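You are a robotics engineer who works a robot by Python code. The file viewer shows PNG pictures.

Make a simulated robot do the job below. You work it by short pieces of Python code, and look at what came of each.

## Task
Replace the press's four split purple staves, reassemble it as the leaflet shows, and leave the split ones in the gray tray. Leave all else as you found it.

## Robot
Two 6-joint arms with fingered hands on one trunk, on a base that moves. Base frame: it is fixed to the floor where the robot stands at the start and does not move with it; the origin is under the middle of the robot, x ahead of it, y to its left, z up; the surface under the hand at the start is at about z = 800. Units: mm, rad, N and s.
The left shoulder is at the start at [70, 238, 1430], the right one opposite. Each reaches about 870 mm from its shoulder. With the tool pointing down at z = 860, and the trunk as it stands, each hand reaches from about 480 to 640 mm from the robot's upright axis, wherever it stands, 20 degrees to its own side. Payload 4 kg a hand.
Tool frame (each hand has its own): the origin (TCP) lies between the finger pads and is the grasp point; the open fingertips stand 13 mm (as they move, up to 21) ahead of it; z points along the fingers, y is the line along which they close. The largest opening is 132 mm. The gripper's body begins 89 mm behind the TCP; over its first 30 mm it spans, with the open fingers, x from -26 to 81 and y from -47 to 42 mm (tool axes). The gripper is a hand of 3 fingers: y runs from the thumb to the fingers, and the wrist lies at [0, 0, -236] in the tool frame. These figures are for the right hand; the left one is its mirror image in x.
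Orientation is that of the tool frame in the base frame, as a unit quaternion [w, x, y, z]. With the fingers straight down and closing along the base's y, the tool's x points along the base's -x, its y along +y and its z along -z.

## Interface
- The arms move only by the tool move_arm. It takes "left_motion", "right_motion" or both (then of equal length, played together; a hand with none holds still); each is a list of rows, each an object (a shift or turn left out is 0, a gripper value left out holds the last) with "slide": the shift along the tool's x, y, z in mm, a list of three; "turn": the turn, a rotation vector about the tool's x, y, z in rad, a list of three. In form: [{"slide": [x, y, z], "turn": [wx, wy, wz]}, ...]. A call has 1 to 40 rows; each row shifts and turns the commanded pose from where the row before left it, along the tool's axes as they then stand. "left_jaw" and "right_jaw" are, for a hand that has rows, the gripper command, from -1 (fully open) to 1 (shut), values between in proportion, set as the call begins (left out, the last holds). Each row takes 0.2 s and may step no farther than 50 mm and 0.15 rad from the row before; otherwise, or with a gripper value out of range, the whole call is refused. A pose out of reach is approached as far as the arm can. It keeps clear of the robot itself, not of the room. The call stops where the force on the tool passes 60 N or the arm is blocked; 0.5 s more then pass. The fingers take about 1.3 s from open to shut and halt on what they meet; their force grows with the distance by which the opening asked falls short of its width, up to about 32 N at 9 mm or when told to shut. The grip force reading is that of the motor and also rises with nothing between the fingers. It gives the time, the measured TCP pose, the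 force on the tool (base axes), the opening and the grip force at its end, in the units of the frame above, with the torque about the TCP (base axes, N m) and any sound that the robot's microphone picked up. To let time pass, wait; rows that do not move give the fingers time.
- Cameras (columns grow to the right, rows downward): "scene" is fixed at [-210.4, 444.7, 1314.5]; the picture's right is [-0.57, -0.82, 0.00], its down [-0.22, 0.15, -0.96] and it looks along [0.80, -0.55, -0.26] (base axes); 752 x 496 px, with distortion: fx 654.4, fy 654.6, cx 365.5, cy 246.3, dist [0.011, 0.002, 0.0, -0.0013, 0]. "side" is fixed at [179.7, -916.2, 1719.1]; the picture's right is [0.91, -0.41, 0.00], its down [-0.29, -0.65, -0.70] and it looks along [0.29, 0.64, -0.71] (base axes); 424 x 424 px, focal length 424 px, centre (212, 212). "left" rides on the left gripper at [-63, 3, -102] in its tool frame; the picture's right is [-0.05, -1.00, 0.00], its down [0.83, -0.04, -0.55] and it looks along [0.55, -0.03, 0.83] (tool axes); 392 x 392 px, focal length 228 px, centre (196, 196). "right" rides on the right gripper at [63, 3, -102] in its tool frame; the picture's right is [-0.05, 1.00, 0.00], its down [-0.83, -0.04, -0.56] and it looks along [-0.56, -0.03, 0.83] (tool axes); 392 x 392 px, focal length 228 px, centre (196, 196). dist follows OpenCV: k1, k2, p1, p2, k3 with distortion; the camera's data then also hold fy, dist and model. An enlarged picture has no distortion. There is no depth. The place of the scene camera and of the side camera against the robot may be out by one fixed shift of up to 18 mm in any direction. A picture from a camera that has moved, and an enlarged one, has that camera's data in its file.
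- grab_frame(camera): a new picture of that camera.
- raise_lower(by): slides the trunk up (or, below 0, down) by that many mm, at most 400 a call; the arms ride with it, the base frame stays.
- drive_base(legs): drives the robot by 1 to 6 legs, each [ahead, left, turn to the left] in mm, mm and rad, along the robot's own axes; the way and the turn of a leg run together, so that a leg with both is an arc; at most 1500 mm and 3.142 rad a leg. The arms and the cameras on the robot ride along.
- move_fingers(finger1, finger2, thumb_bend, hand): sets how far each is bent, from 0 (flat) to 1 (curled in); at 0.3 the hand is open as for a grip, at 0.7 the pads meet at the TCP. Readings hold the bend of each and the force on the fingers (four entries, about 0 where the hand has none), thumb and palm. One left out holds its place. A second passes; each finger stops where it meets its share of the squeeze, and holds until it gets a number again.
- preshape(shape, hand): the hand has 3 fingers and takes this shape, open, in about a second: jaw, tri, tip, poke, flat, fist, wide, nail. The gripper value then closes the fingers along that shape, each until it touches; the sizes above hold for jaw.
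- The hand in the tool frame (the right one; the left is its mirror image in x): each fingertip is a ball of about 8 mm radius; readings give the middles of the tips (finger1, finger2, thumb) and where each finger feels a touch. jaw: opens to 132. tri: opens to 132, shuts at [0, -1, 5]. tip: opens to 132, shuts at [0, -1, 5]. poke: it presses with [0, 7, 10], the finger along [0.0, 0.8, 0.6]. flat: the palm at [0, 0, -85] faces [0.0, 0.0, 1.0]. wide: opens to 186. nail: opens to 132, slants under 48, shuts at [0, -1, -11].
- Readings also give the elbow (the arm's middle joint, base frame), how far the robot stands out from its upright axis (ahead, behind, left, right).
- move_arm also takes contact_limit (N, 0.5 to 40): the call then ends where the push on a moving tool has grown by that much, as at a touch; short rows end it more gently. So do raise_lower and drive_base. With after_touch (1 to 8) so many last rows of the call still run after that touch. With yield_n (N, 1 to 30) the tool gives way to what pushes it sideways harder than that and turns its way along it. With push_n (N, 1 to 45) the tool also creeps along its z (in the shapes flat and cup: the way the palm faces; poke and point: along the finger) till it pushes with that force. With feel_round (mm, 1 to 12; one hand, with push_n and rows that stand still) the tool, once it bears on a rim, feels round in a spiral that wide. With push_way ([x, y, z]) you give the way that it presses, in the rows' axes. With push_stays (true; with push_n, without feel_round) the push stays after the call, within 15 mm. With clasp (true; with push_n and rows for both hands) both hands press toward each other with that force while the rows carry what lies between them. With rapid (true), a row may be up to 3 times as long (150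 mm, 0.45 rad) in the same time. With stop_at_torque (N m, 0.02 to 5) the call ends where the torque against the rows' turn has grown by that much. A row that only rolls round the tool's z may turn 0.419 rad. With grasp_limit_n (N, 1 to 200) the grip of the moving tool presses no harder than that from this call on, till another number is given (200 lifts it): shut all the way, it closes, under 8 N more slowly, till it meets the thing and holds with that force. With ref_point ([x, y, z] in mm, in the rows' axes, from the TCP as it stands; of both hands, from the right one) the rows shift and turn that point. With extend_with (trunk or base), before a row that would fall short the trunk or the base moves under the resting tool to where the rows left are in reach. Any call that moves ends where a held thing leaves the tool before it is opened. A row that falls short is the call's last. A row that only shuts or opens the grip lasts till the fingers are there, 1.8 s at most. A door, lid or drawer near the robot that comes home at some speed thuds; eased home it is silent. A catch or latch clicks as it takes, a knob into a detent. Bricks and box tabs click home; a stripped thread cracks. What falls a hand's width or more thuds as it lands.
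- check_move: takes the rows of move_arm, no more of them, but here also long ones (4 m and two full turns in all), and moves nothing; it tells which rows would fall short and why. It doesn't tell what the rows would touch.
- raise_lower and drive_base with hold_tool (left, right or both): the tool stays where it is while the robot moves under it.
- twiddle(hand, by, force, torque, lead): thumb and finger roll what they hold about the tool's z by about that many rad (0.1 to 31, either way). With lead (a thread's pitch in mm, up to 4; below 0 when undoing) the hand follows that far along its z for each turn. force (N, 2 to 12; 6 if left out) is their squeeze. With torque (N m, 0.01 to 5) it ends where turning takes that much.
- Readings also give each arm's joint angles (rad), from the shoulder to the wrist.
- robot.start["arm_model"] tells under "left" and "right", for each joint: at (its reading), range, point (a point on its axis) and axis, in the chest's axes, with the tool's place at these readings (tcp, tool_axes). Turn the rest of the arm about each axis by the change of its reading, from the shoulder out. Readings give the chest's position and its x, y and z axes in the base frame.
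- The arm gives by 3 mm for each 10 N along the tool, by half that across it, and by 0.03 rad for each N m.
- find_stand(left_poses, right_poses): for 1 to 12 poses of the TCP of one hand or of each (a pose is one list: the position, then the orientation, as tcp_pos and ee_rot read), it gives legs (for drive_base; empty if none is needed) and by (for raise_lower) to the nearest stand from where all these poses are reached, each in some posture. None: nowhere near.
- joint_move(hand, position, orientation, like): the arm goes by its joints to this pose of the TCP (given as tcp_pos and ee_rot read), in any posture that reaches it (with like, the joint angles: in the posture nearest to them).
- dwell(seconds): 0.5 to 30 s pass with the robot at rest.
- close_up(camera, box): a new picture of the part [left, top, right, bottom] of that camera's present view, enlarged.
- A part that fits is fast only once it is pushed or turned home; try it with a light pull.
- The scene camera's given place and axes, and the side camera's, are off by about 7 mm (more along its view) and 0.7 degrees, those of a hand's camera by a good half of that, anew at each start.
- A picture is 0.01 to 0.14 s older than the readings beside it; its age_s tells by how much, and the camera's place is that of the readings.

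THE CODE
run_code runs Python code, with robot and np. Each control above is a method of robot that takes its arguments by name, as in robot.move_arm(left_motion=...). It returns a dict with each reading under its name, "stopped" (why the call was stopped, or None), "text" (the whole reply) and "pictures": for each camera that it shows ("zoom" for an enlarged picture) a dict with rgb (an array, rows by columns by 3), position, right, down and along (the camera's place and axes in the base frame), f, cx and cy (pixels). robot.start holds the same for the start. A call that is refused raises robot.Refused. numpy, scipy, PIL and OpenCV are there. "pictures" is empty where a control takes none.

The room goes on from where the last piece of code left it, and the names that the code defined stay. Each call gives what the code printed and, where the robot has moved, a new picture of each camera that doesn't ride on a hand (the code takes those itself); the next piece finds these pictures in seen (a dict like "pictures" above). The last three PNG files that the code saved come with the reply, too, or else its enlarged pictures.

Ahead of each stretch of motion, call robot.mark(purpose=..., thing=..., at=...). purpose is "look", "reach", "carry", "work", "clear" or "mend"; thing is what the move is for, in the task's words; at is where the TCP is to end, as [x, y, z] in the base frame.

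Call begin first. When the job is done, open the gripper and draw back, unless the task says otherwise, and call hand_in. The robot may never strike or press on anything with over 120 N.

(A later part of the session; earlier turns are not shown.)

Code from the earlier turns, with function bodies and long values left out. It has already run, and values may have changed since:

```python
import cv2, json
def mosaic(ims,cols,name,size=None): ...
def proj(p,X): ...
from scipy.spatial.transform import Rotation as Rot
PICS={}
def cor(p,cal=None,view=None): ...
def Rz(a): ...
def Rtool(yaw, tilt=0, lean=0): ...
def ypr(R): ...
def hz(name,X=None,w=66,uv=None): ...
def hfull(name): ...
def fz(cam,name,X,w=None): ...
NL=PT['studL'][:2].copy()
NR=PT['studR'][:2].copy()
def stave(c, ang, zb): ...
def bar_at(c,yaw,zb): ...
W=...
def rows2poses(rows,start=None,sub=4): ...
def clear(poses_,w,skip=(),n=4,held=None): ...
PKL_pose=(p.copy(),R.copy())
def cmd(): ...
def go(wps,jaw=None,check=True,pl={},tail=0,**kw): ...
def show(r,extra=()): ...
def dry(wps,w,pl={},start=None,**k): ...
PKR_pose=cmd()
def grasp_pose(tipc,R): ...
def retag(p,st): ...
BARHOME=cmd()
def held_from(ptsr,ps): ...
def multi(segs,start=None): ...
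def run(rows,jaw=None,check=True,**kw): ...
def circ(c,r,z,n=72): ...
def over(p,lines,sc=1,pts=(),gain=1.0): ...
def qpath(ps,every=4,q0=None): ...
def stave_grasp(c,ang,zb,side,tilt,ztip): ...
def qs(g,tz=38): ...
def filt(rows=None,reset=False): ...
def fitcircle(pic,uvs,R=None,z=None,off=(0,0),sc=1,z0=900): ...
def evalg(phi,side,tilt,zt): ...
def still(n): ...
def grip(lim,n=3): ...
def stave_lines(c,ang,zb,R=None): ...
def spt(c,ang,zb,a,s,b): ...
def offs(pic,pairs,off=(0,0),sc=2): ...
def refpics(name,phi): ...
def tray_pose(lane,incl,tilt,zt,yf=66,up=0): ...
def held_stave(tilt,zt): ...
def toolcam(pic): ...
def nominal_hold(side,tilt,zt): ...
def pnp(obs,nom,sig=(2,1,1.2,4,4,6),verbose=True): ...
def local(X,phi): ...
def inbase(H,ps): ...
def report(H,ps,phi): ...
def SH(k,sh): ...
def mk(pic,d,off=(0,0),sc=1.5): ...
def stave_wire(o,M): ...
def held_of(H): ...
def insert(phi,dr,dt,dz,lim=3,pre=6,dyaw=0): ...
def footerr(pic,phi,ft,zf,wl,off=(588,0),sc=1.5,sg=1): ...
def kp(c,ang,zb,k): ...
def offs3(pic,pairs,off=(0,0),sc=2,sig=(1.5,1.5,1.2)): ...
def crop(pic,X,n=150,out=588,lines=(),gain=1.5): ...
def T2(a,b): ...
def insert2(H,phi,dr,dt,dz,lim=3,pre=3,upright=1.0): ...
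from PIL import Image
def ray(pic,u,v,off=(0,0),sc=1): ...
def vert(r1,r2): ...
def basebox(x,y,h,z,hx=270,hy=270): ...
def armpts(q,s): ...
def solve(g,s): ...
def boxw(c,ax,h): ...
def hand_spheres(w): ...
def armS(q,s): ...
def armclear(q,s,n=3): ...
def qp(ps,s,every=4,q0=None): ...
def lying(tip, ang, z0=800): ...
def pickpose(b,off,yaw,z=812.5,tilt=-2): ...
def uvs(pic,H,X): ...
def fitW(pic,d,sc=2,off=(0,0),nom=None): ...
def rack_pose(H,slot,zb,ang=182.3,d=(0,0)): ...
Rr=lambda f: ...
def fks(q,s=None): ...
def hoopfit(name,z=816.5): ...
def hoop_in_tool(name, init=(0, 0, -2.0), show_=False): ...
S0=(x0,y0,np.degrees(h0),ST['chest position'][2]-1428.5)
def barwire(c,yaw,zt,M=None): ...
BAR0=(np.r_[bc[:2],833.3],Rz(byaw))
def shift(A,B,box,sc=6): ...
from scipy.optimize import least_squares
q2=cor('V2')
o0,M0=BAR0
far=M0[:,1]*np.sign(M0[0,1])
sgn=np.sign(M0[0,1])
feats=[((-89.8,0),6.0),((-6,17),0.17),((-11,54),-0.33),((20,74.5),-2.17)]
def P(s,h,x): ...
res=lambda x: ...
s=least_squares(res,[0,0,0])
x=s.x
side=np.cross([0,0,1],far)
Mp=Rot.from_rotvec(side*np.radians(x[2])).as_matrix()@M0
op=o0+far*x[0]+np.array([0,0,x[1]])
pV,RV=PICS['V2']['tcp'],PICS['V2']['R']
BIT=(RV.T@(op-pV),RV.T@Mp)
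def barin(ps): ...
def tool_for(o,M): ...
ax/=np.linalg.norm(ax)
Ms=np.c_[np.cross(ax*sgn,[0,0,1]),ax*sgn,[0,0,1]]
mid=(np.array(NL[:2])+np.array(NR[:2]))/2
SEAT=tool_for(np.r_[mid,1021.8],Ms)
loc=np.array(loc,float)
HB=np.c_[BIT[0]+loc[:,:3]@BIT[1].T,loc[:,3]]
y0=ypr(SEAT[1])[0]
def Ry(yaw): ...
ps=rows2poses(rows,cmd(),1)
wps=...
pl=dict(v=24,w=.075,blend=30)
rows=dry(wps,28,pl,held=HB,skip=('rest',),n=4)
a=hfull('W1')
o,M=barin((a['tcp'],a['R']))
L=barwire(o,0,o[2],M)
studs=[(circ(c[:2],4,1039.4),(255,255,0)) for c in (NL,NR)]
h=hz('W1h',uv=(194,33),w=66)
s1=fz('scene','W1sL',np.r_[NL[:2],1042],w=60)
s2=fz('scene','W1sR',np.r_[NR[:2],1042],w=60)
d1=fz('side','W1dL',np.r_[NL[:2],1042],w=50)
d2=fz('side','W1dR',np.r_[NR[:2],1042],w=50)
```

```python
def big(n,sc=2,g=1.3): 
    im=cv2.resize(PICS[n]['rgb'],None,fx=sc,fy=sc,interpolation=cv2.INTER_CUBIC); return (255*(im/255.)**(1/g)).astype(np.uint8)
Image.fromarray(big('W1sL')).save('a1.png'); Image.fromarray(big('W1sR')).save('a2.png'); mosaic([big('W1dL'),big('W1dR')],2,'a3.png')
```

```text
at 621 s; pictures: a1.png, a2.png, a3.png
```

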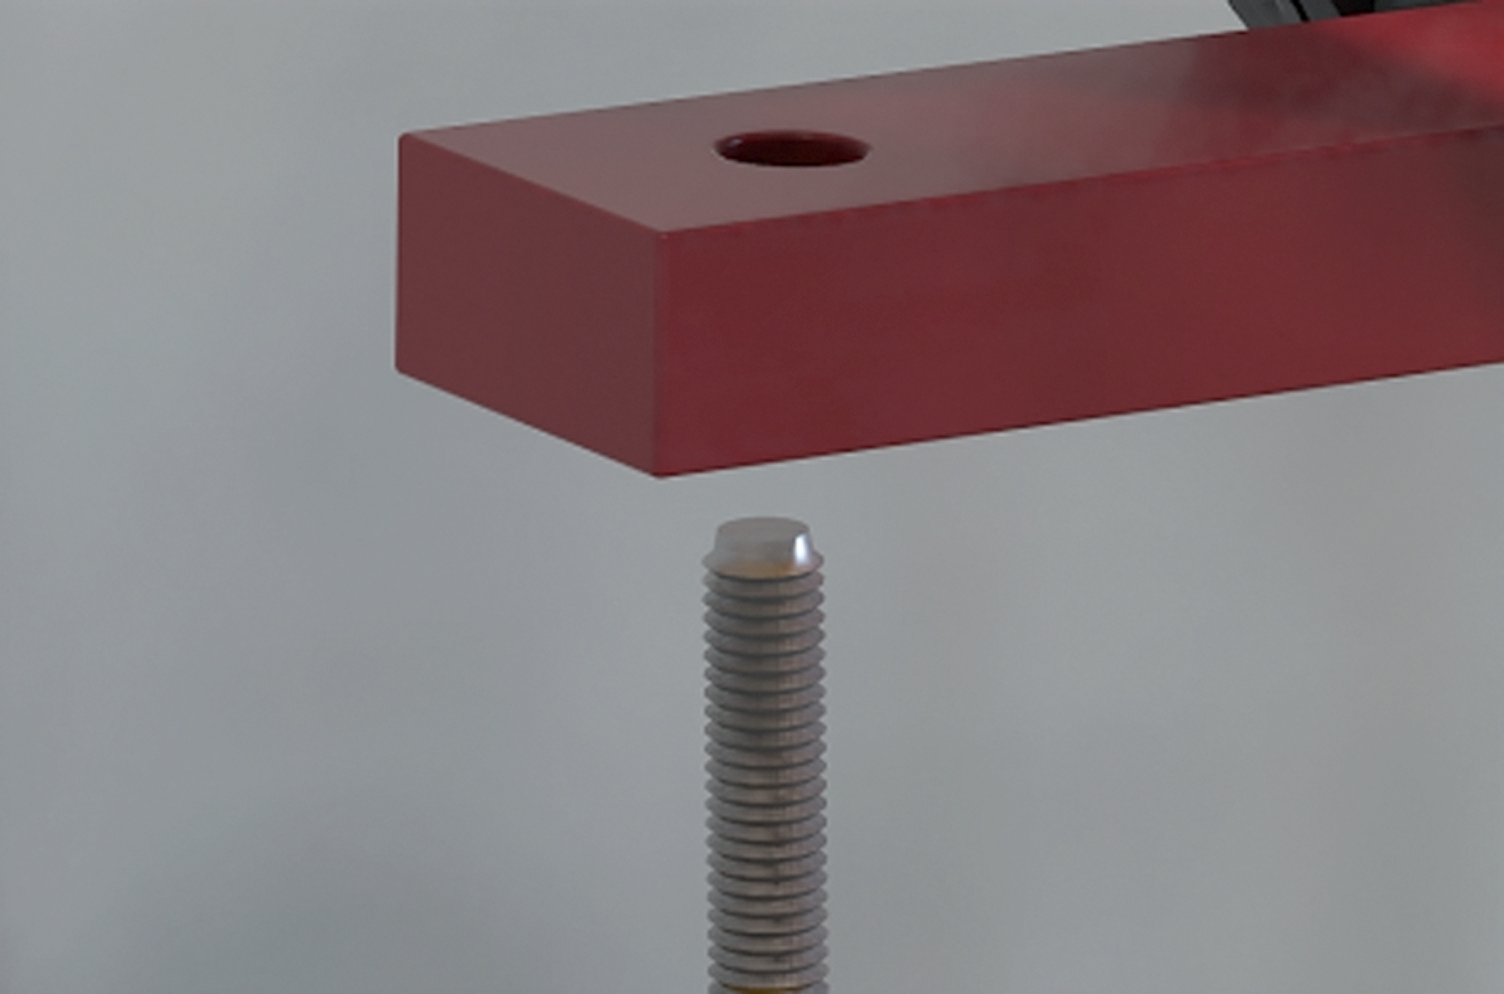

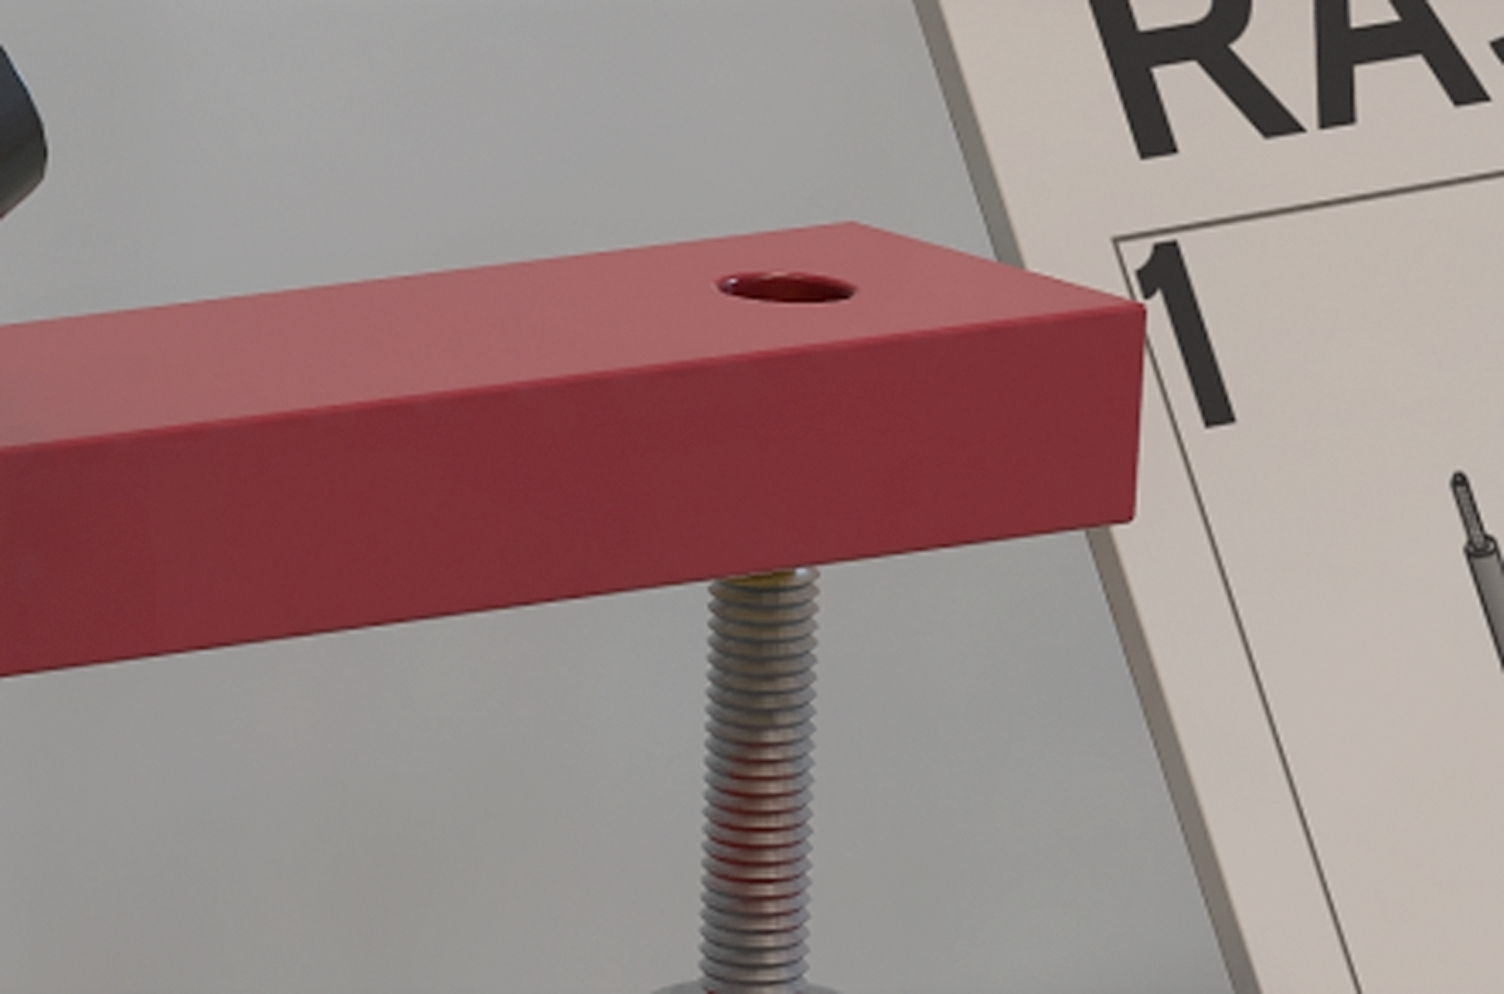

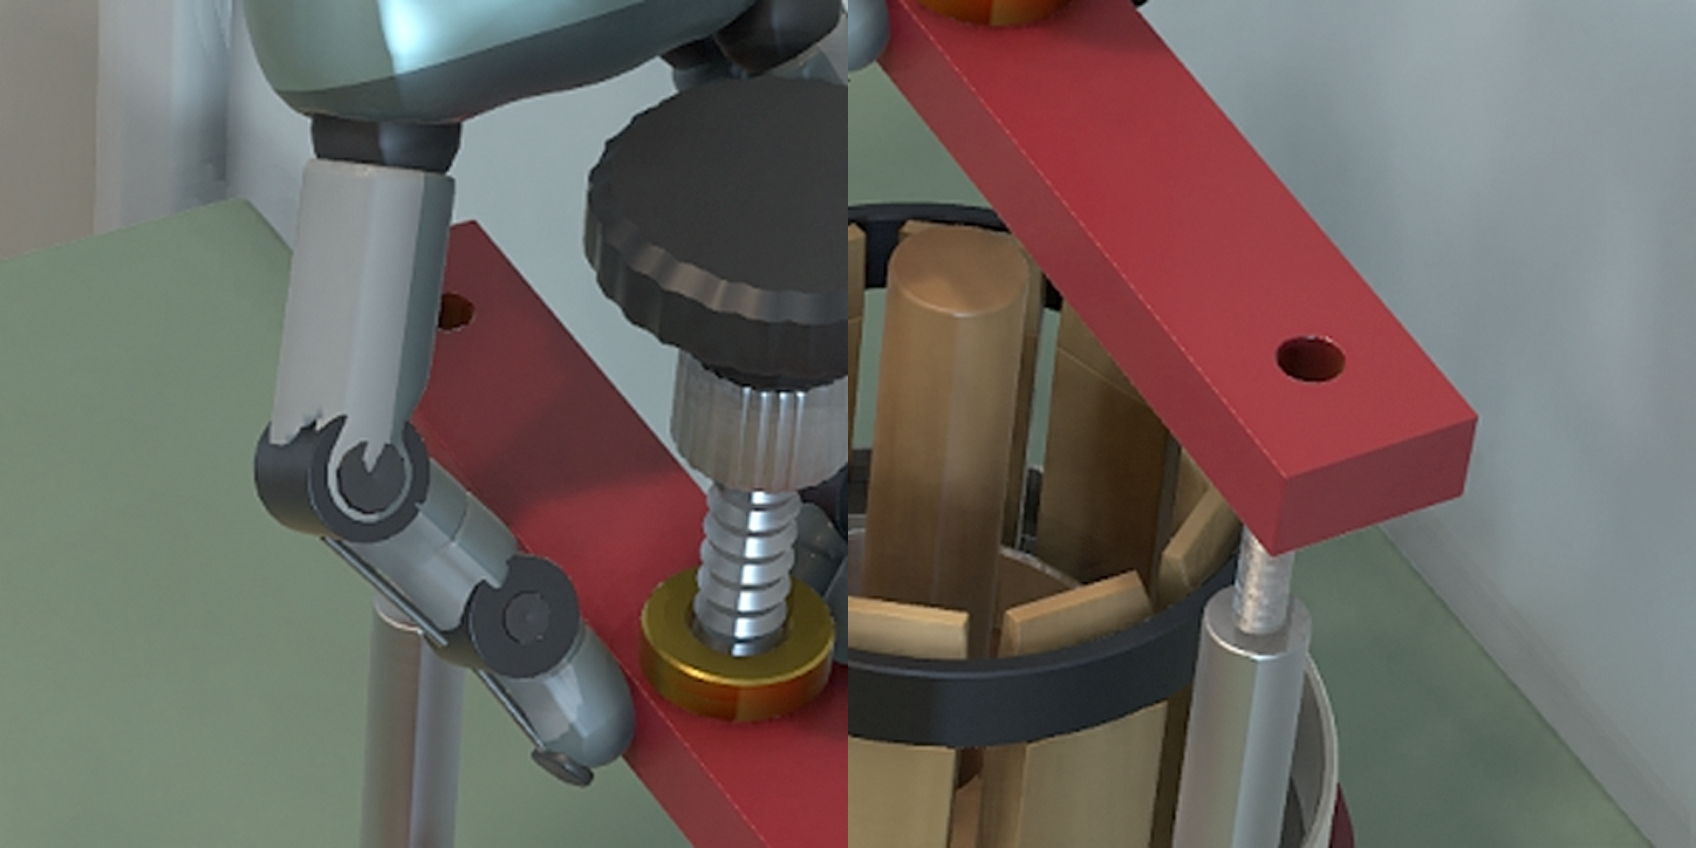

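```python
nat=lambda u,v:np.array([(u+.5)/2-.5,(v+.5)/2-.5])
def fitbar(obs,x0=None,free_dims=True):
    # obs: (pic,(ix,iy,k) or ('h',iy),uv)
    def model(x,f):
        M=Rot.from_rotvec(np.radians(x[3:6])).as_matrix()
        if f[0]=='h': l=np.array([0,f[1]*(95.0+x[9]),0])
        else: l=np.array([f[0]*(15.6+x[6]),f[1]*(114.8+x[7]),-f[2]*(15.4+x[8])])
        return x[:3]+M@l
    def res(x):
        out=[]
        for n,f,uv in obs:
            q=cor(n); X=model(x,f); z=(X-q['position'])@q['along']
            out+=list((proj(q,X)-uv)*z/q['f'])
        return np.r_[out,x[6:]*0.5]
    s=least_squares(res,np.r_[648.4,-167.6,1062,0,0,0,0,0,0,0] if x0 is None else x0)
    return s.x,s.fun,model
obs=[('W1sL',(1,1,0),nat(398.5,133.5)),('W1sL',(-1,1,0),nat(662,233)),('W1sL',(1,1,1),nat(395.5,371)),('W1sL',(-1,1,1),nat(661,479)),('W1sL',('h',1),nat(792.5,149)),
('W1sR',(1,-1,0),nat(853,221)),('W1sR',(-1,-1,0),nat(1146,305)),('W1sR',(-1,-1,1),nat(1134,520)),('W1sR',('h',-1),nat(787,287)),
('W1dL',(1,1,0),nat(473,220)),('W1dL',('h',1),nat(442,311)),
('W1dR',(-1,-1,0),nat(437,477)),('W1dR',(1,-1,0),nat(630,417)),('W1dR',(-1,-1,1),nat(428,556)),('W1dR',(1,-1,1),nat(615,495)),('W1dR',('h',-1),nat(463,359))]
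x,fun,model=fitbar(obs); print(x); print(fun[:-4].reshape(-1,2).T)
M=Rot.from_rotvec(np.radians(x[3:6])).as_matrix()
for j in (1,-1): print('hole top',model(x,('h',j)),'bottom',model(x,('h',j))-M[:,2]*15.6)
def ray(n,uv):
    q=cor(n); d=q['along']+q['right']*(uv[0]-q['cx'])/q['f']+q['down']*(uv[1]-q['cy'])/q['f']; return q['position'],d/np.linalg.norm(d)
def vaxis(obs):
    A=[];b=[]
    for n,uv in obs:
        o_,d=ray(n,uv); nrm=np.array([-d[1],d[0]]); nrm/=np.linalg.norm(nrm); A.append(nrm); b.append(nrm@o_[:2])
    A=np.array(A); b=np.array(b); c=np.linalg.lstsq(A,b,rcond=None)[0]; return c,A@c-b
sL=vaxis([('W1sL',nat(762.5,528)),('W1sL',nat(769,985)),('W1dL',nat(419,625)),('W1dL',nat(408.5,845))]); print('studL',sL)
sR=vaxis([('W1sR',nat(764,580)),('W1sR',nat(754,965)),('W1dR',nat(417,560)),('W1dR',nat(408,623)),('W1dR',nat(381,845))]); print('studR',sR)
o_,d=ray('W1sL',nat(762.5,528)); t=(sL[0]-o_[:2])@d[:2]/(d[:2]@d[:2]); print('top L',o_+t*d)
o_,d=ray('W1dR',nat(408,623)); t=(sR[0]-o_[:2])@d[:2]/(d[:2]@d[:2]); print('post top R',o_+t*d)
print(barin(cmd()))
```

```text
[ 648.71 -169.72 1061.27    2.11   -0.26    0.47    0.16    0.18    0.25    0.32]
[[ 0.01 -0.03 -0.03 -0.26 -0.15 -0.24 -0.22 -0.32 -0.24 -0.15 -0.1   0.07 -0.01 -0.52 -0.04 -0.05]
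 [-0.2  -0.02 -0.22 -0.23 -0.06 -0.35 -0.38 -0.26 -0.21  0.36  0.52  0.36 -0.07  0.51  0.22  0.37]]
hole top [ 647.92  -74.47 1064.78] bottom [ 647.99  -73.89 1049.19]
hole top [ 649.49 -264.98 1057.76] bottom [ 649.56 -264.41 1042.17]
studL (array([648.33, -72.25]), array([-0.  ,  0.  , -0.13,  0.13]))
studR (array([ 648.17, -262.71]), array([ 0.02, -0.02, -0.16, -0.2 ,  0.35]))
top L [ 648.33  -72.24 1039.83]
post top R [ 648.   -262.59 1005.62]
(array([ 648.27, -168.49, 1062.14]), array([[ 1., -0.,  0.],
       [ 0.,  1., -0.],
       [-0.,  0.,  1.]]))
at 621 s; pictures: none, as the robot has not moved
```

```python
hL=vaxis([('W1sL',nat(792.5,149)),('W1dL',nat(442,311))])[0]; hR=vaxis([('W1sR',nat(787,287)),('W1dR',nat(463,359))])[0]; print(hL,hR)
cen=np.r_[((hL+hR)/2+x[:2])/2,x[2]]
yawb=(np.degrees(np.arctan2(-(hL-hR)[0],(hL-hR)[1]))+x[5])/2; print(cen,yawb)
Mb=Rot.from_rotvec(np.radians([x[3],x[4],yawb])).as_matrix()
SL,SR=sL[0],sR[0]; Mt=Rz(np.degrees(np.arctan2(-(SL-SR)[0],(SL-SR)[1])))
p,R=cmd(); BIT=(R.T@(cen-p),R.T@Mb)
tgt=tool_for(np.r_[(SL+SR)/2,1058.6],Mt); print(tgt[0]-p,ypr(tgt[1]))
robot.mark(purpose='carry',thing='crossbar',at=list(map(float,tgt[0])))
r=go([tgt],pl=dict(v=3,w=.015,nmin=3),tail=2)
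def look4(n):
    s1=fz('scene',n+'sL',np.r_[NL[:2],1042],w=60); s2=fz('scene',n+'sR',np.r_[NR[:2],1042],w=60)
    d1=fz('side',n+'dL',np.r_[NL[:2],1042],w=50); d2=fz('side',n+'dR',np.r_[NR[:2],1042],w=50)
    return s1,s2,d1,d2
s1,s2,d1,d2=look4('W2'); a=hfull('W2'); h=hz('W2h',uv=(194,33),w=66)
L=barwire(np.r_[(SL+SR)/2,1058.6],0,1058.6,Mt)
axes=[(np.array([np.r_[c,1000],np.r_[c,1066]]),(255,255,0)) for c in (SL,SR)]
Image.fromarray(over(s1,L+axes,2,gain=1.3)).save('a1.png'); Image.fromarray(over(s2,L+axes,2,gain=1.3)).save('a2.png'); mosaic([over(d1,L+axes,2,gain=1.3),over(d2,L+axes,2,gain=1.3)],2,'a3.png')
```

```text
[647.91 -74.64] [ 649.35 -265.18]
[ 648.67 -169.82 1061.27] 0.4505159193430336
[-0.35  2.17 -3.06] [-89.76 -31.47  -3.06]
t 622.4 stop: None | pos [ 648.  -157.4 1054. ] ypr [-90.03 -31.1   -3.12] F [-0.4, -0.2, -6.1] T [0.07, -0.03, 0.02] w 27.7 gf 32.0
   q [0.417, 0.394, 0.0, 1.4, -0.192, -1.925, 0.176] chest z 1461.7 tips [[12.0, 21.4, 4.9], [-12.4, 21.5, 4.4], [-0.2, -22.0, 3.6]] ff [14.6, 14.4, 0.0, 0.0, 29.0, 0.0]
    right_mean force : [0.12, 0.27, -6.18]
    right_touch : [[12.0, 16.5, 5.5], [-10.7, 15.9, 5.0], [-0.6, -16.2, 4.1]]
   rows 6 err [ 0.11 -0.33  0.24]
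at 622 s; pictures: scene, side, a1.png, a2.png, a3.png
```

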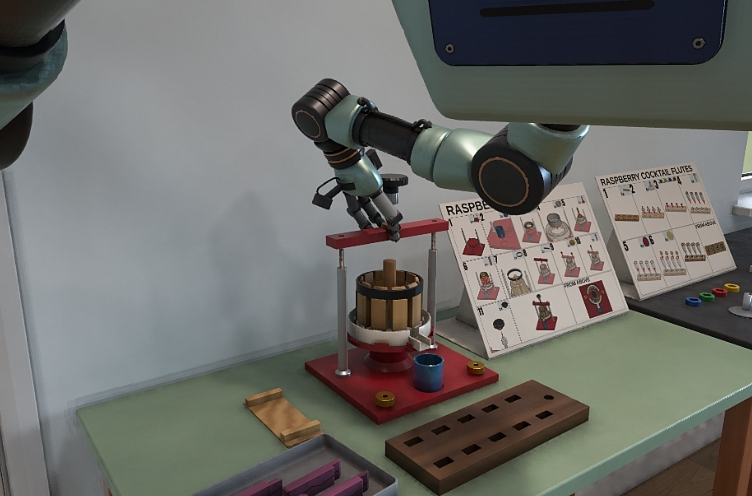

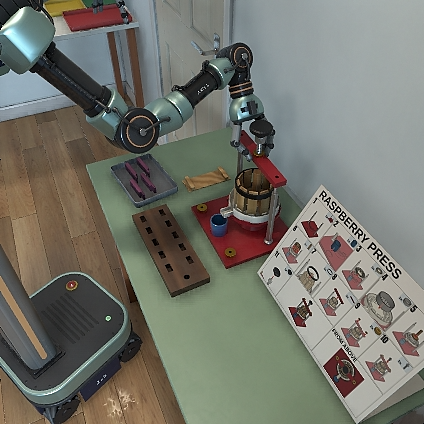

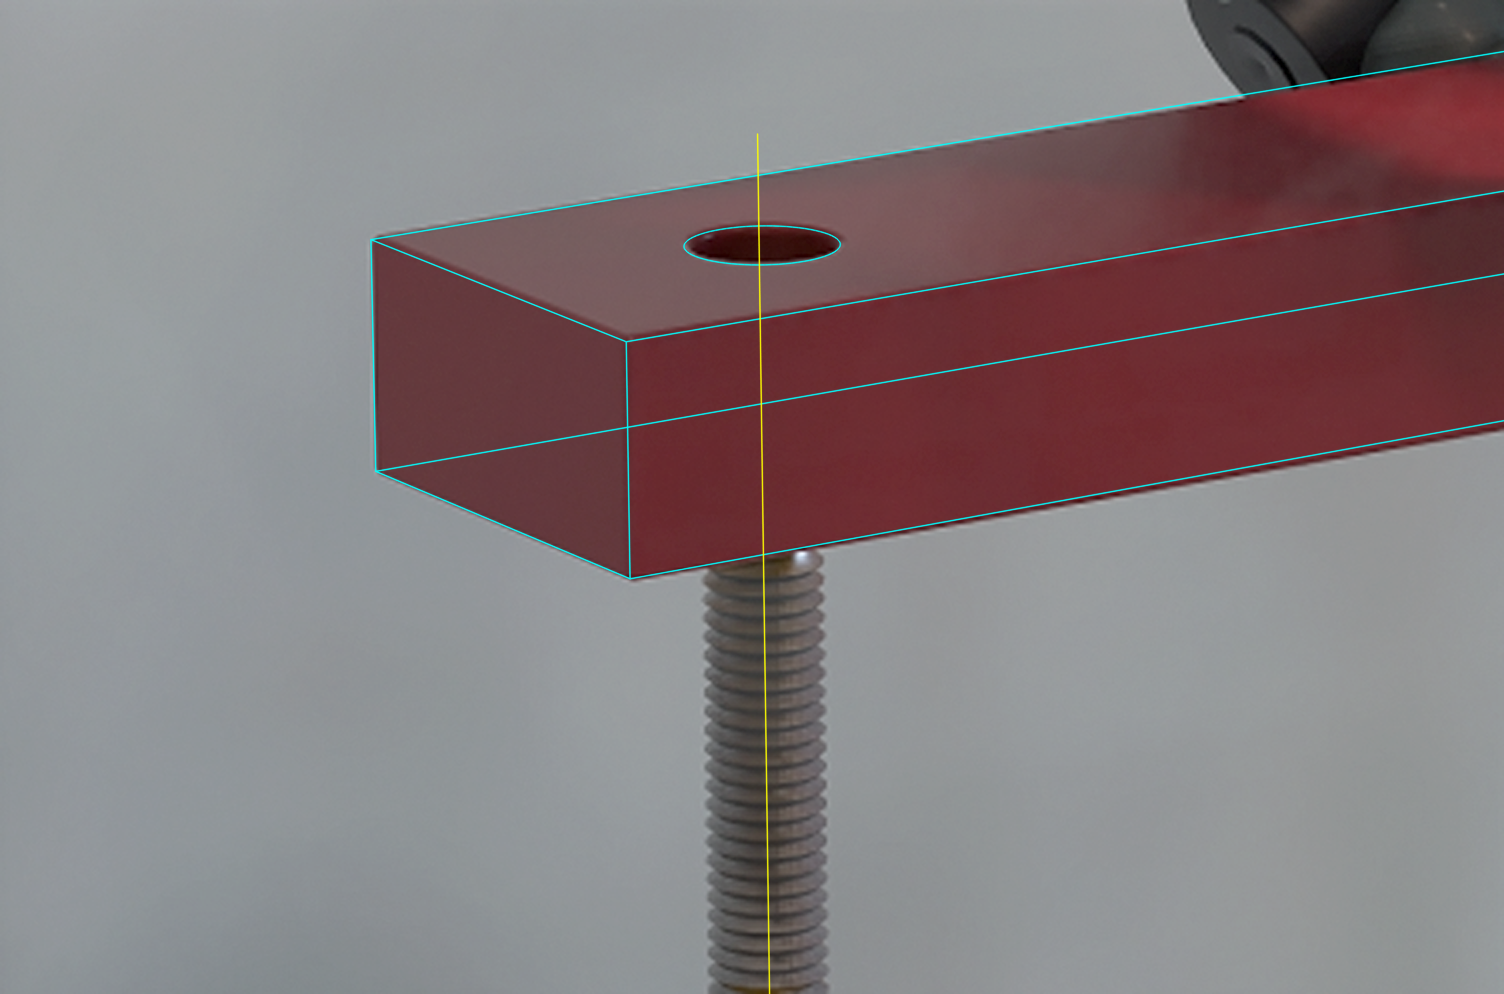

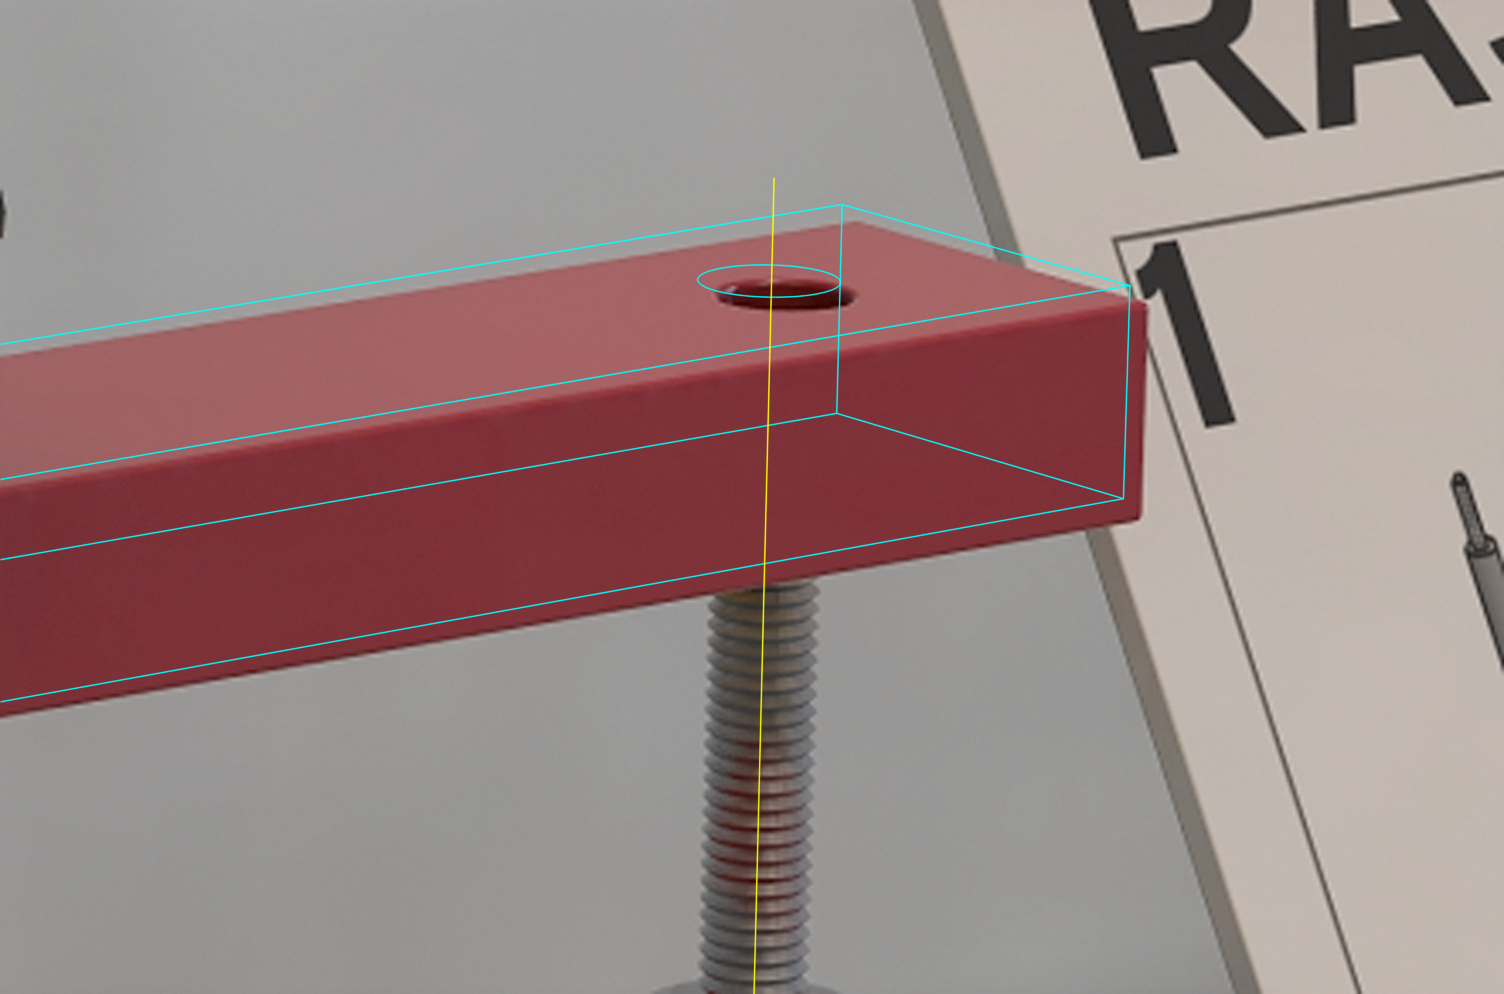

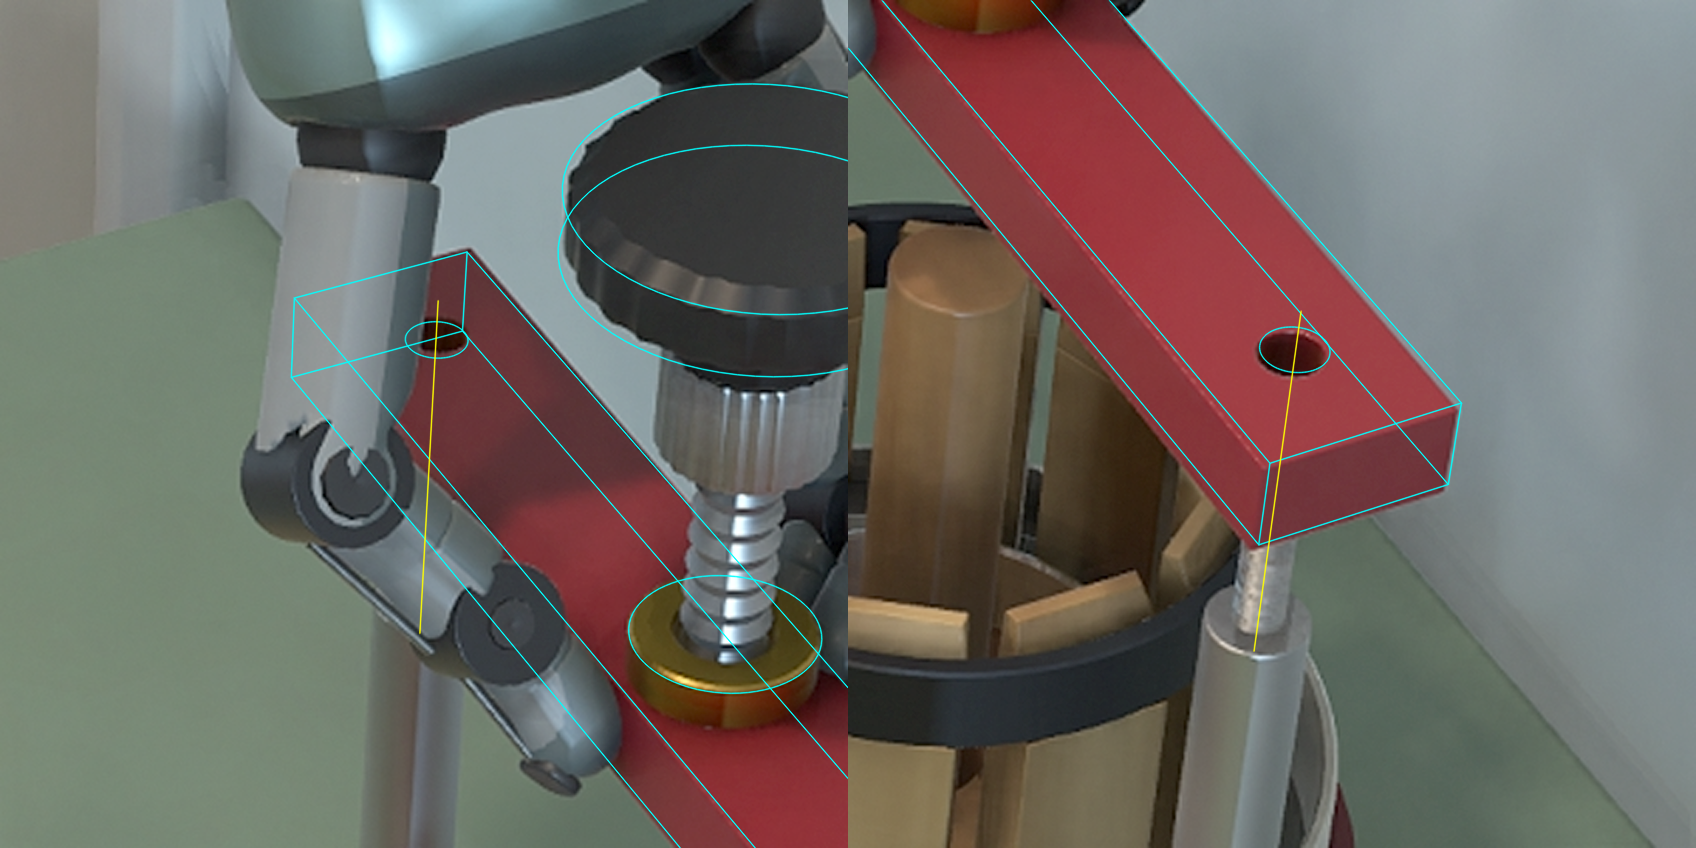

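```python
hL=vaxis([('W2sL',nat(765,244)),('W2dL',nat(438,338))])[0]; hR=vaxis([('W2sR',nat(786,295)),('W2dR',nat(444,353))])[0]; print(hL-SL,hR-SR)
cen=np.r_[(hL+hR)/2,1058.2]; yawb=np.degrees(np.arctan2(-(hL-hR)[0],(hL-hR)[1]))
Mb=Rot.from_rotvec(np.radians([0.35,0,yawb])).as_matrix()
p,R=cmd(); BIT=(R.T@(cen-p),R.T@Mb)
t1=tool_for(np.r_[(SL+SR)/2,1057.2],Mt); t2=tool_for(np.r_[(SL+SR)/2,1045],Mt); print(t1[0]-p,ypr(t1[1]))
rows=multi([([t1],dict(v=2,w=.01,ease=False)),([t2],dict(v=2.2,w=.01,ease=False))]); print(len(rows))
robot.mark(purpose='carry',thing='crossbar',at=list(map(float,tool_for(np.r_[(SL+SR)/2,1021.6],Mt)[0])))
r=run(rows,contact_limit=2.5)
s1,s2,d1,d2=look4('W3')
o,M=barin(cmd()); L=barwire(o,0,o[2],M); print(o)
mosaic([over(s1,L+axes,1,gain=1.3),over(s2,L+axes,1,gain=1.3),over(d1,L+axes,1,gain=1.3),over(d2,L+axes,1,gain=1.3)],2,'a3.png')
```

```text
[ 0.13 -0.57] [-0.91 -0.62]
[ 0.33  0.57 -1.07] [-89.57 -31.64  -3.08]
7
t 624.3 stop: None | pos [ 648.5 -156.6 1041.5] ypr [-89.49 -31.62  -2.97] F [0.3, 0.0, -6.2] T [0.07, -0.01, -0.01] w 27.7 gf 32.2
   q [0.412, 0.377, 0.0, 1.367, -0.216, -1.887, 0.178] chest z 1461.7 tips [[12.0, 21.4, 4.9], [-12.4, 21.5, 4.4], [-0.2, -22.0, 3.6]] ff [14.7, 14.4, 0.0, 0.0, 28.9, 0.1]
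    right_touch : [[12.2, 16.4, 4.5], [-11.6, 16.0, 5.3], [-0.1, -16.0, 3.7]]
   rows 7 err [0.23 0.06 0.89]
[ 648.33 -167.46 1045.31]
at 624 s; pictures: scene, side, a3.png
```

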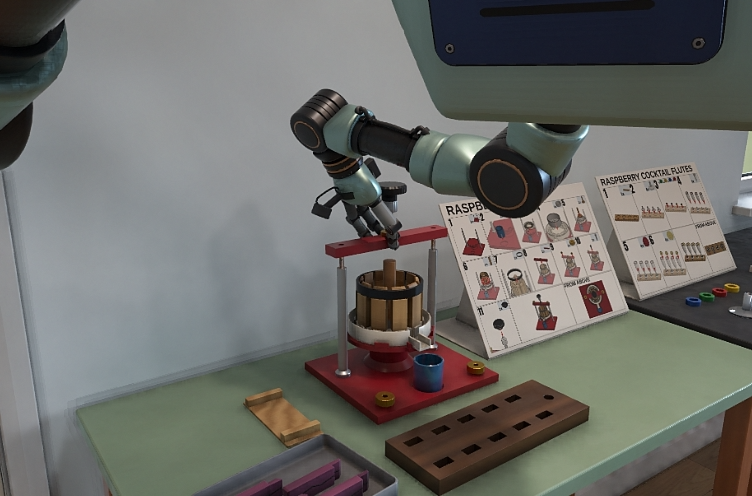

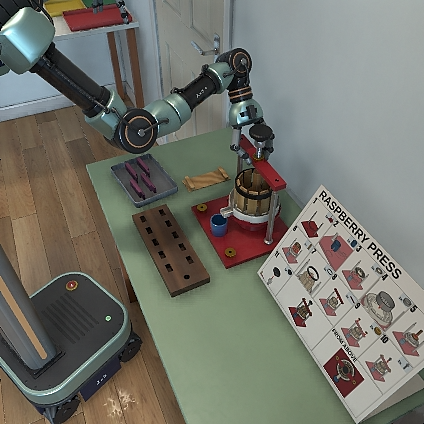

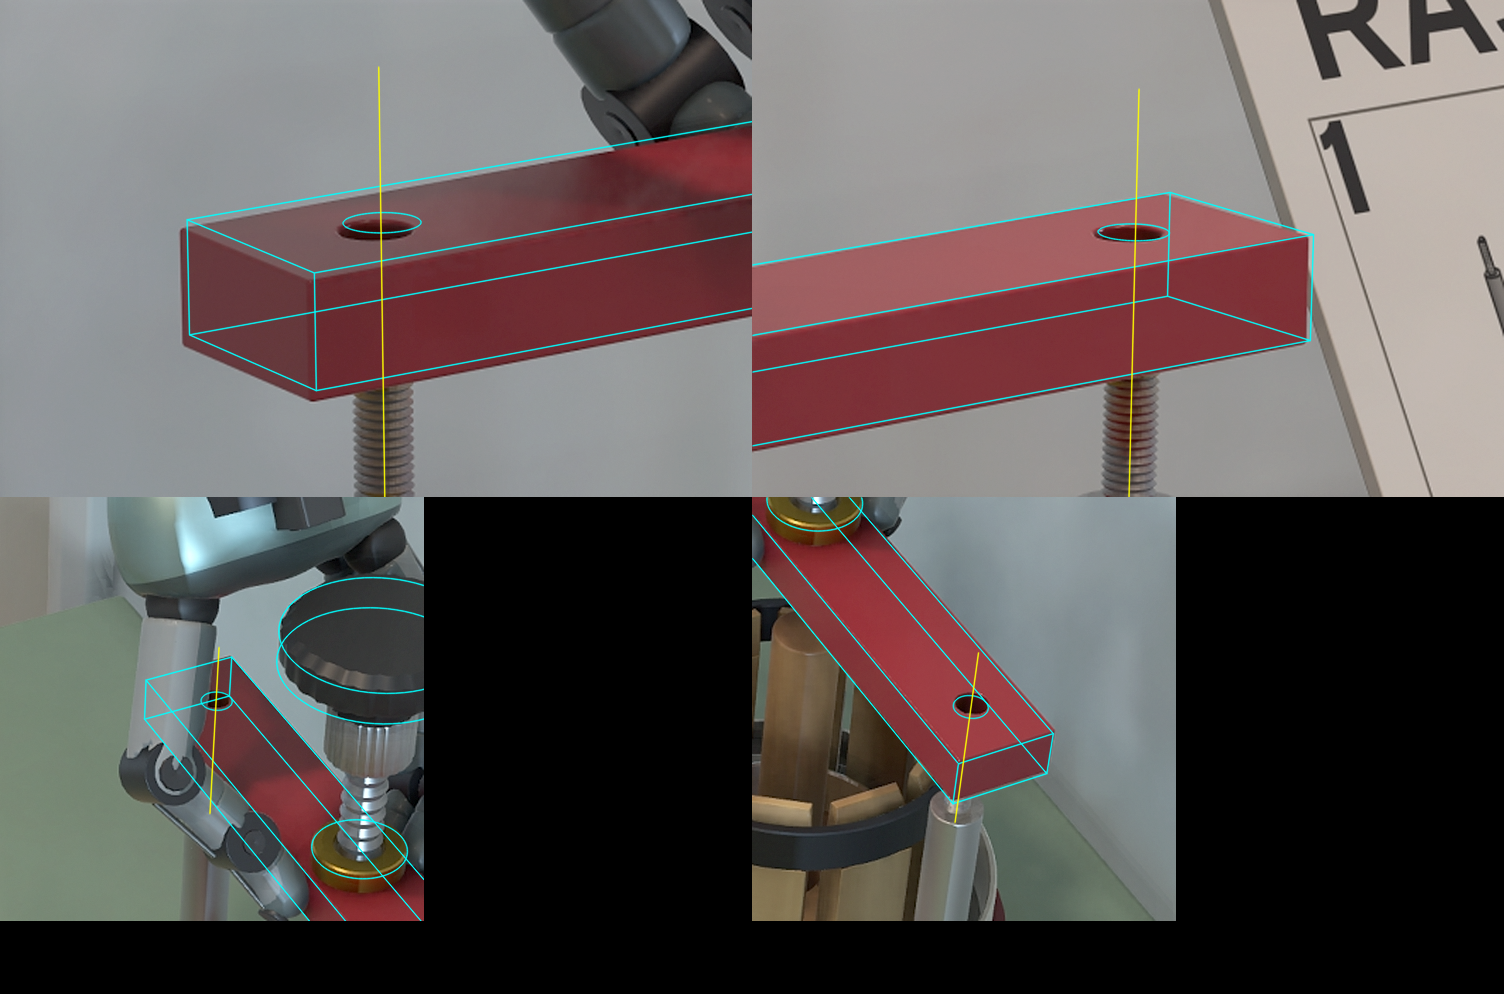

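```python
p,R=cmd()
rows=multi([([(p+[0,-0.4,-20],R)],dict(v=4,w=.01,ease=False)),([(p+[0,-0.4,-27],R)],dict(v=1.2,w=.01,ease=False))]); print(len(rows))
r=run(rows,contact_limit=4.5)
s1,s2,d1,d2=look4('W4')
L=barwire(np.r_[(SL+SR)/2,1021.4],0,1021.4,Mt)
mosaic([over(s1,L+axes,1,gain=1.3),over(s2,L+axes,1,gain=1.3),over(d1,L+axes,1,gain=1.3),over(d2,L+axes,1,gain=1.3)],2,'a3.png')
```

```text
12
t 627.3 stop: stopped in row 12 (right hand): the force on the tool changed by as much as was asked; the commanded pose now lies on the row's line, as far along as the tool got | pos [ 647.9 -155.8 1015.9] ypr [-89.41 -31.8   -2.95] F [-0.7, 0.1, -3.8] T [0.06, 0.0, -0.03] w 27.7 gf 32.1
   q [0.401, 0.361, 0.0, 1.311, -0.223, -1.826, 0.202] chest z 1461.7 tips [[12.0, 21.4, 4.9], [-12.4, 21.5, 4.4], [-0.2, -22.0, 3.6]] ff [15.1, 14.3, 0.0, 0.0, 29.6, 0.1]
    right_touch : [[12.2, 16.2, 4.3], [-11.0, 16.0, 5.1], [0.1, -16.1, 3.8]]
   rows 12 err [-0.45  1.24  1.98]
at 627 s; pictures: scene, side, a3.png
```

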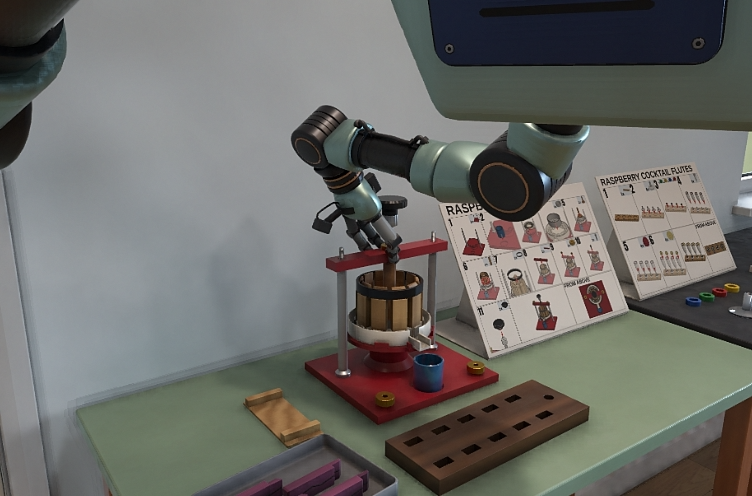

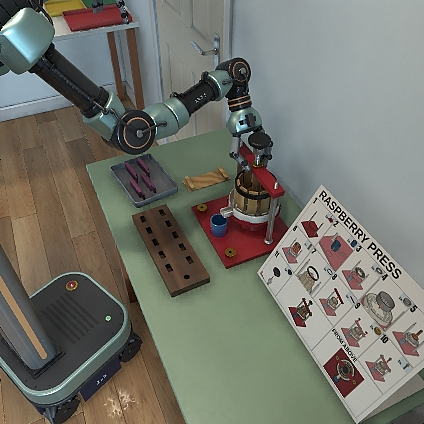

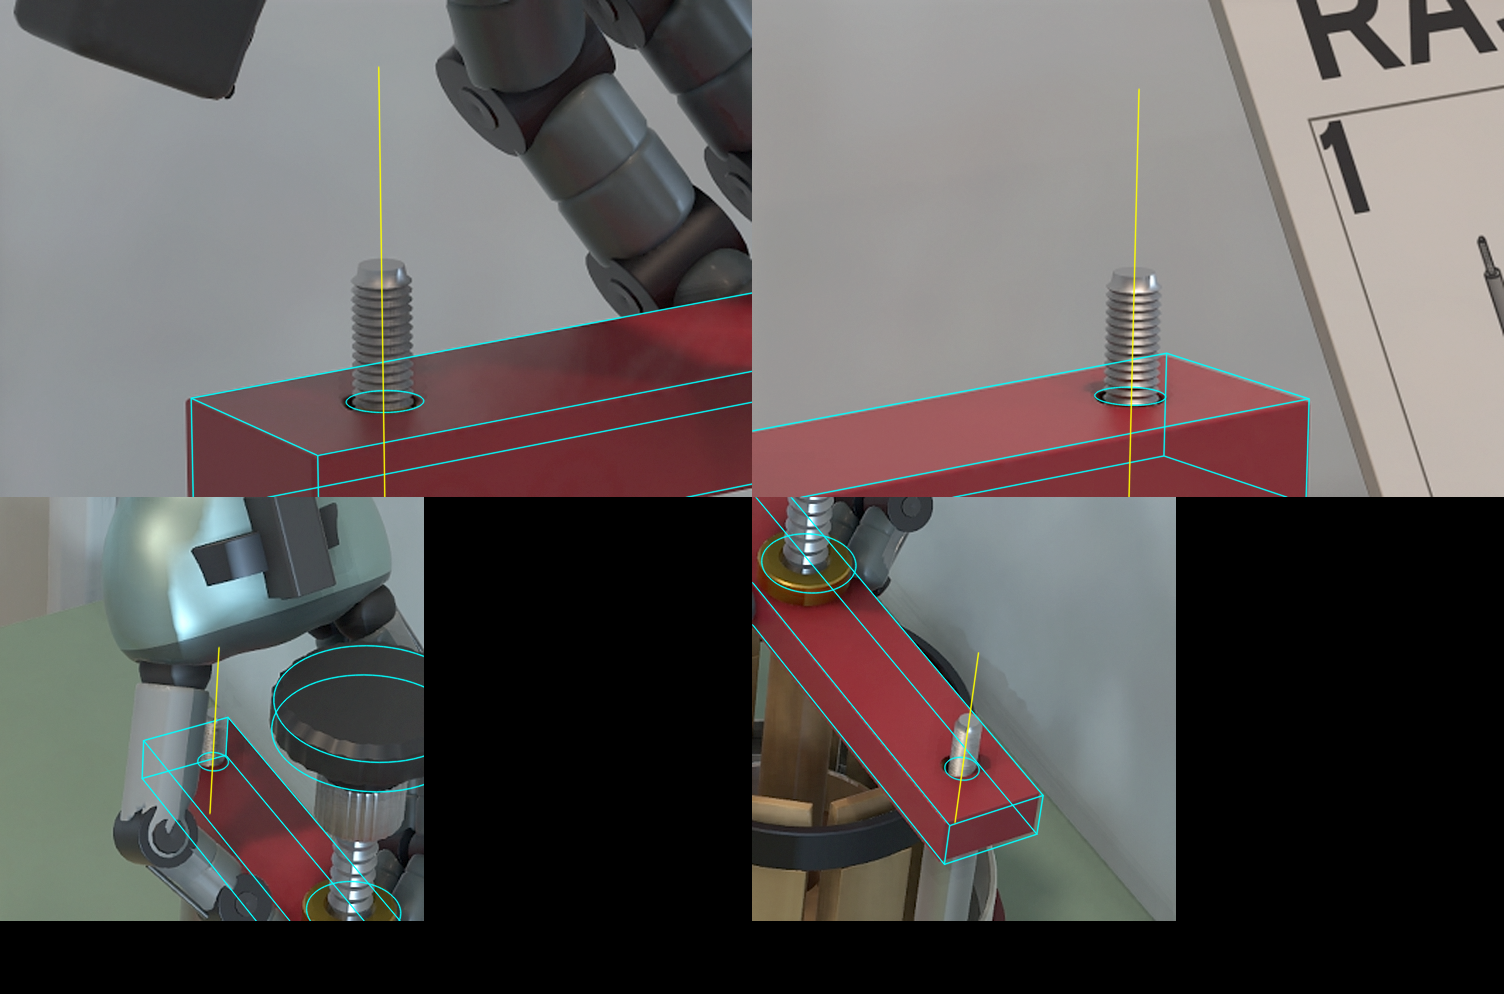

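```python
W['bar']=bar_at((SL+SR)/2,0,1007.5)
print(PKL_pose,PKR_pose)
def nutwire(c,zb,M=np.eye(3)):
    o=np.r_[c[:2],zb]; return [o+circ([0,0],15,4.8)@M.T,o+circ([0,0],15,14.4)@M.T,o+circ([0,0],4,14.4)@M.T]
ims=[]
for nm,ps in (('L',PKL_pose),('R',PKR_pose)):
    c=ps[0]
    for cam,w in (('scene',40),('side',30)):
        z=fz(cam,'X1'+cam+nm,np.r_[c[:2],826],w=w); ims.append(over(z,nutwire(c,817.4),1,gain=1.3))
mosaic(ims,2,'a3.png')
p,R=cmd(); RL=Rtool(50)
nl=np.array([528.1,-70.4,831.8])
wps=[(p-R[:,2]*62,R),(np.array([590,-85,1075.]),Rtool(-50,-15)),(np.array([535,-70,980.]),Rtool(15)),(nl+[0,0,75],RL),(nl+[0,0,30],RL)]
pl=dict(v=42,w=.135,blend=25)
rows=dry(wps,52,pl,n=6)
print(clear(rows2poses(rows,cmd())[8:],52,n=5))
print(qp(rows2poses(rows,cmd(),1),S0,every=2))
print(clear([(nl,RL)],46,n=5))
```

```text
(array([528.1, -70.4, 831.5]), array([[-0.64, -0.77,  0.  ],
       [-0.77,  0.64,  0.  ],
       [-0.  ,  0.  , -1.  ]])) (array([ 529.11, -262.27,  829.9 ]), array([[-0.98, -0.17,  0.  ],
       [-0.17,  0.98,  0.  ],
       [-0.  ,  0.  , -1.  ]]))
23 rows [(8.4, 'bar', 'palm', 0), (15.9, 'postL', 'f1tip', 19), (18.3, 'stem', 'thtip', 0), (18.4, 'pan', 'th', 92), (23.2, 'nutL', 'thtip', 92), (28.8, 's18', 'f1tip', 0)]
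[(15.9, 'postL', 'f1tip', 11), (17.9, 'bar', 'f2', 0), (18.4, 'pan', 'th', 84), (23.2, 'nutL', 'thtip', 84), (30.7, 's126', 'th', 76)]
[[ 647.9  -155.8  1015.9     0.42    0.36    0.      1.26   -0.23   -1.8     0.2     0.    107.  ]
 [ 643.68 -126.73 1061.64    0.46    0.33    0.      1.38   -0.27   -1.94    0.15    0.    149.  ]
 [ 624.   -108.89 1070.95    0.36    0.36    0.      1.59   -0.12   -1.98   -0.03    0.    165.8 ]
 [ 604.64  -95.29 1073.26    0.27    0.43    0.      1.74    0.08   -1.97   -0.16    0.    176.4 ]
 [ 586.98  -84.21 1069.66    0.2     0.5     0.      1.83    0.28   -1.94   -0.29    0.    181.4 ]
 [ 574.68  -80.82 1048.54    0.13    0.53    0.      1.83    0.37   -1.87   -0.5     0.    167.3 ]
 [ 562.41  -77.48 1027.34    0.09    0.55    0.      1.81    0.45   -1.81   -0.74    0.    148.5 ]
 [ 550.13  -74.13 1006.14    0.06    0.55    0.      1.78    0.5    -1.77   -0.99    0.    129.8 ]
 [ 537.91  -70.8   984.88    0.04    0.53    0.      1.73    0.53   -1.75   -1.26    0.    111.5 ]
 [ 532.75  -70.13  956.08    0.03    0.49    0.      1.67    0.49   -1.69   -1.55    0.     92.5 ]
 [ 529.82  -70.3   925.03    0.02    0.45    0.      1.59    0.45   -1.61   -1.85    0.     78.9 ]
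 [ 528.1   -70.4   875.91    0.03    0.39    0.      1.44    0.39   -1.48   -2.06    0.     68.5 ]]
[(1.3, 'redbase', 'f2tip', 0), (8.0, 'nutL', 'thtip', 0), (12.1, 'pan', 'th', 0), (18.5, 'table', 'f1tip', 0), (32.1, 's126', 'th', 0)]
at 627 s; pictures: a3.png
```

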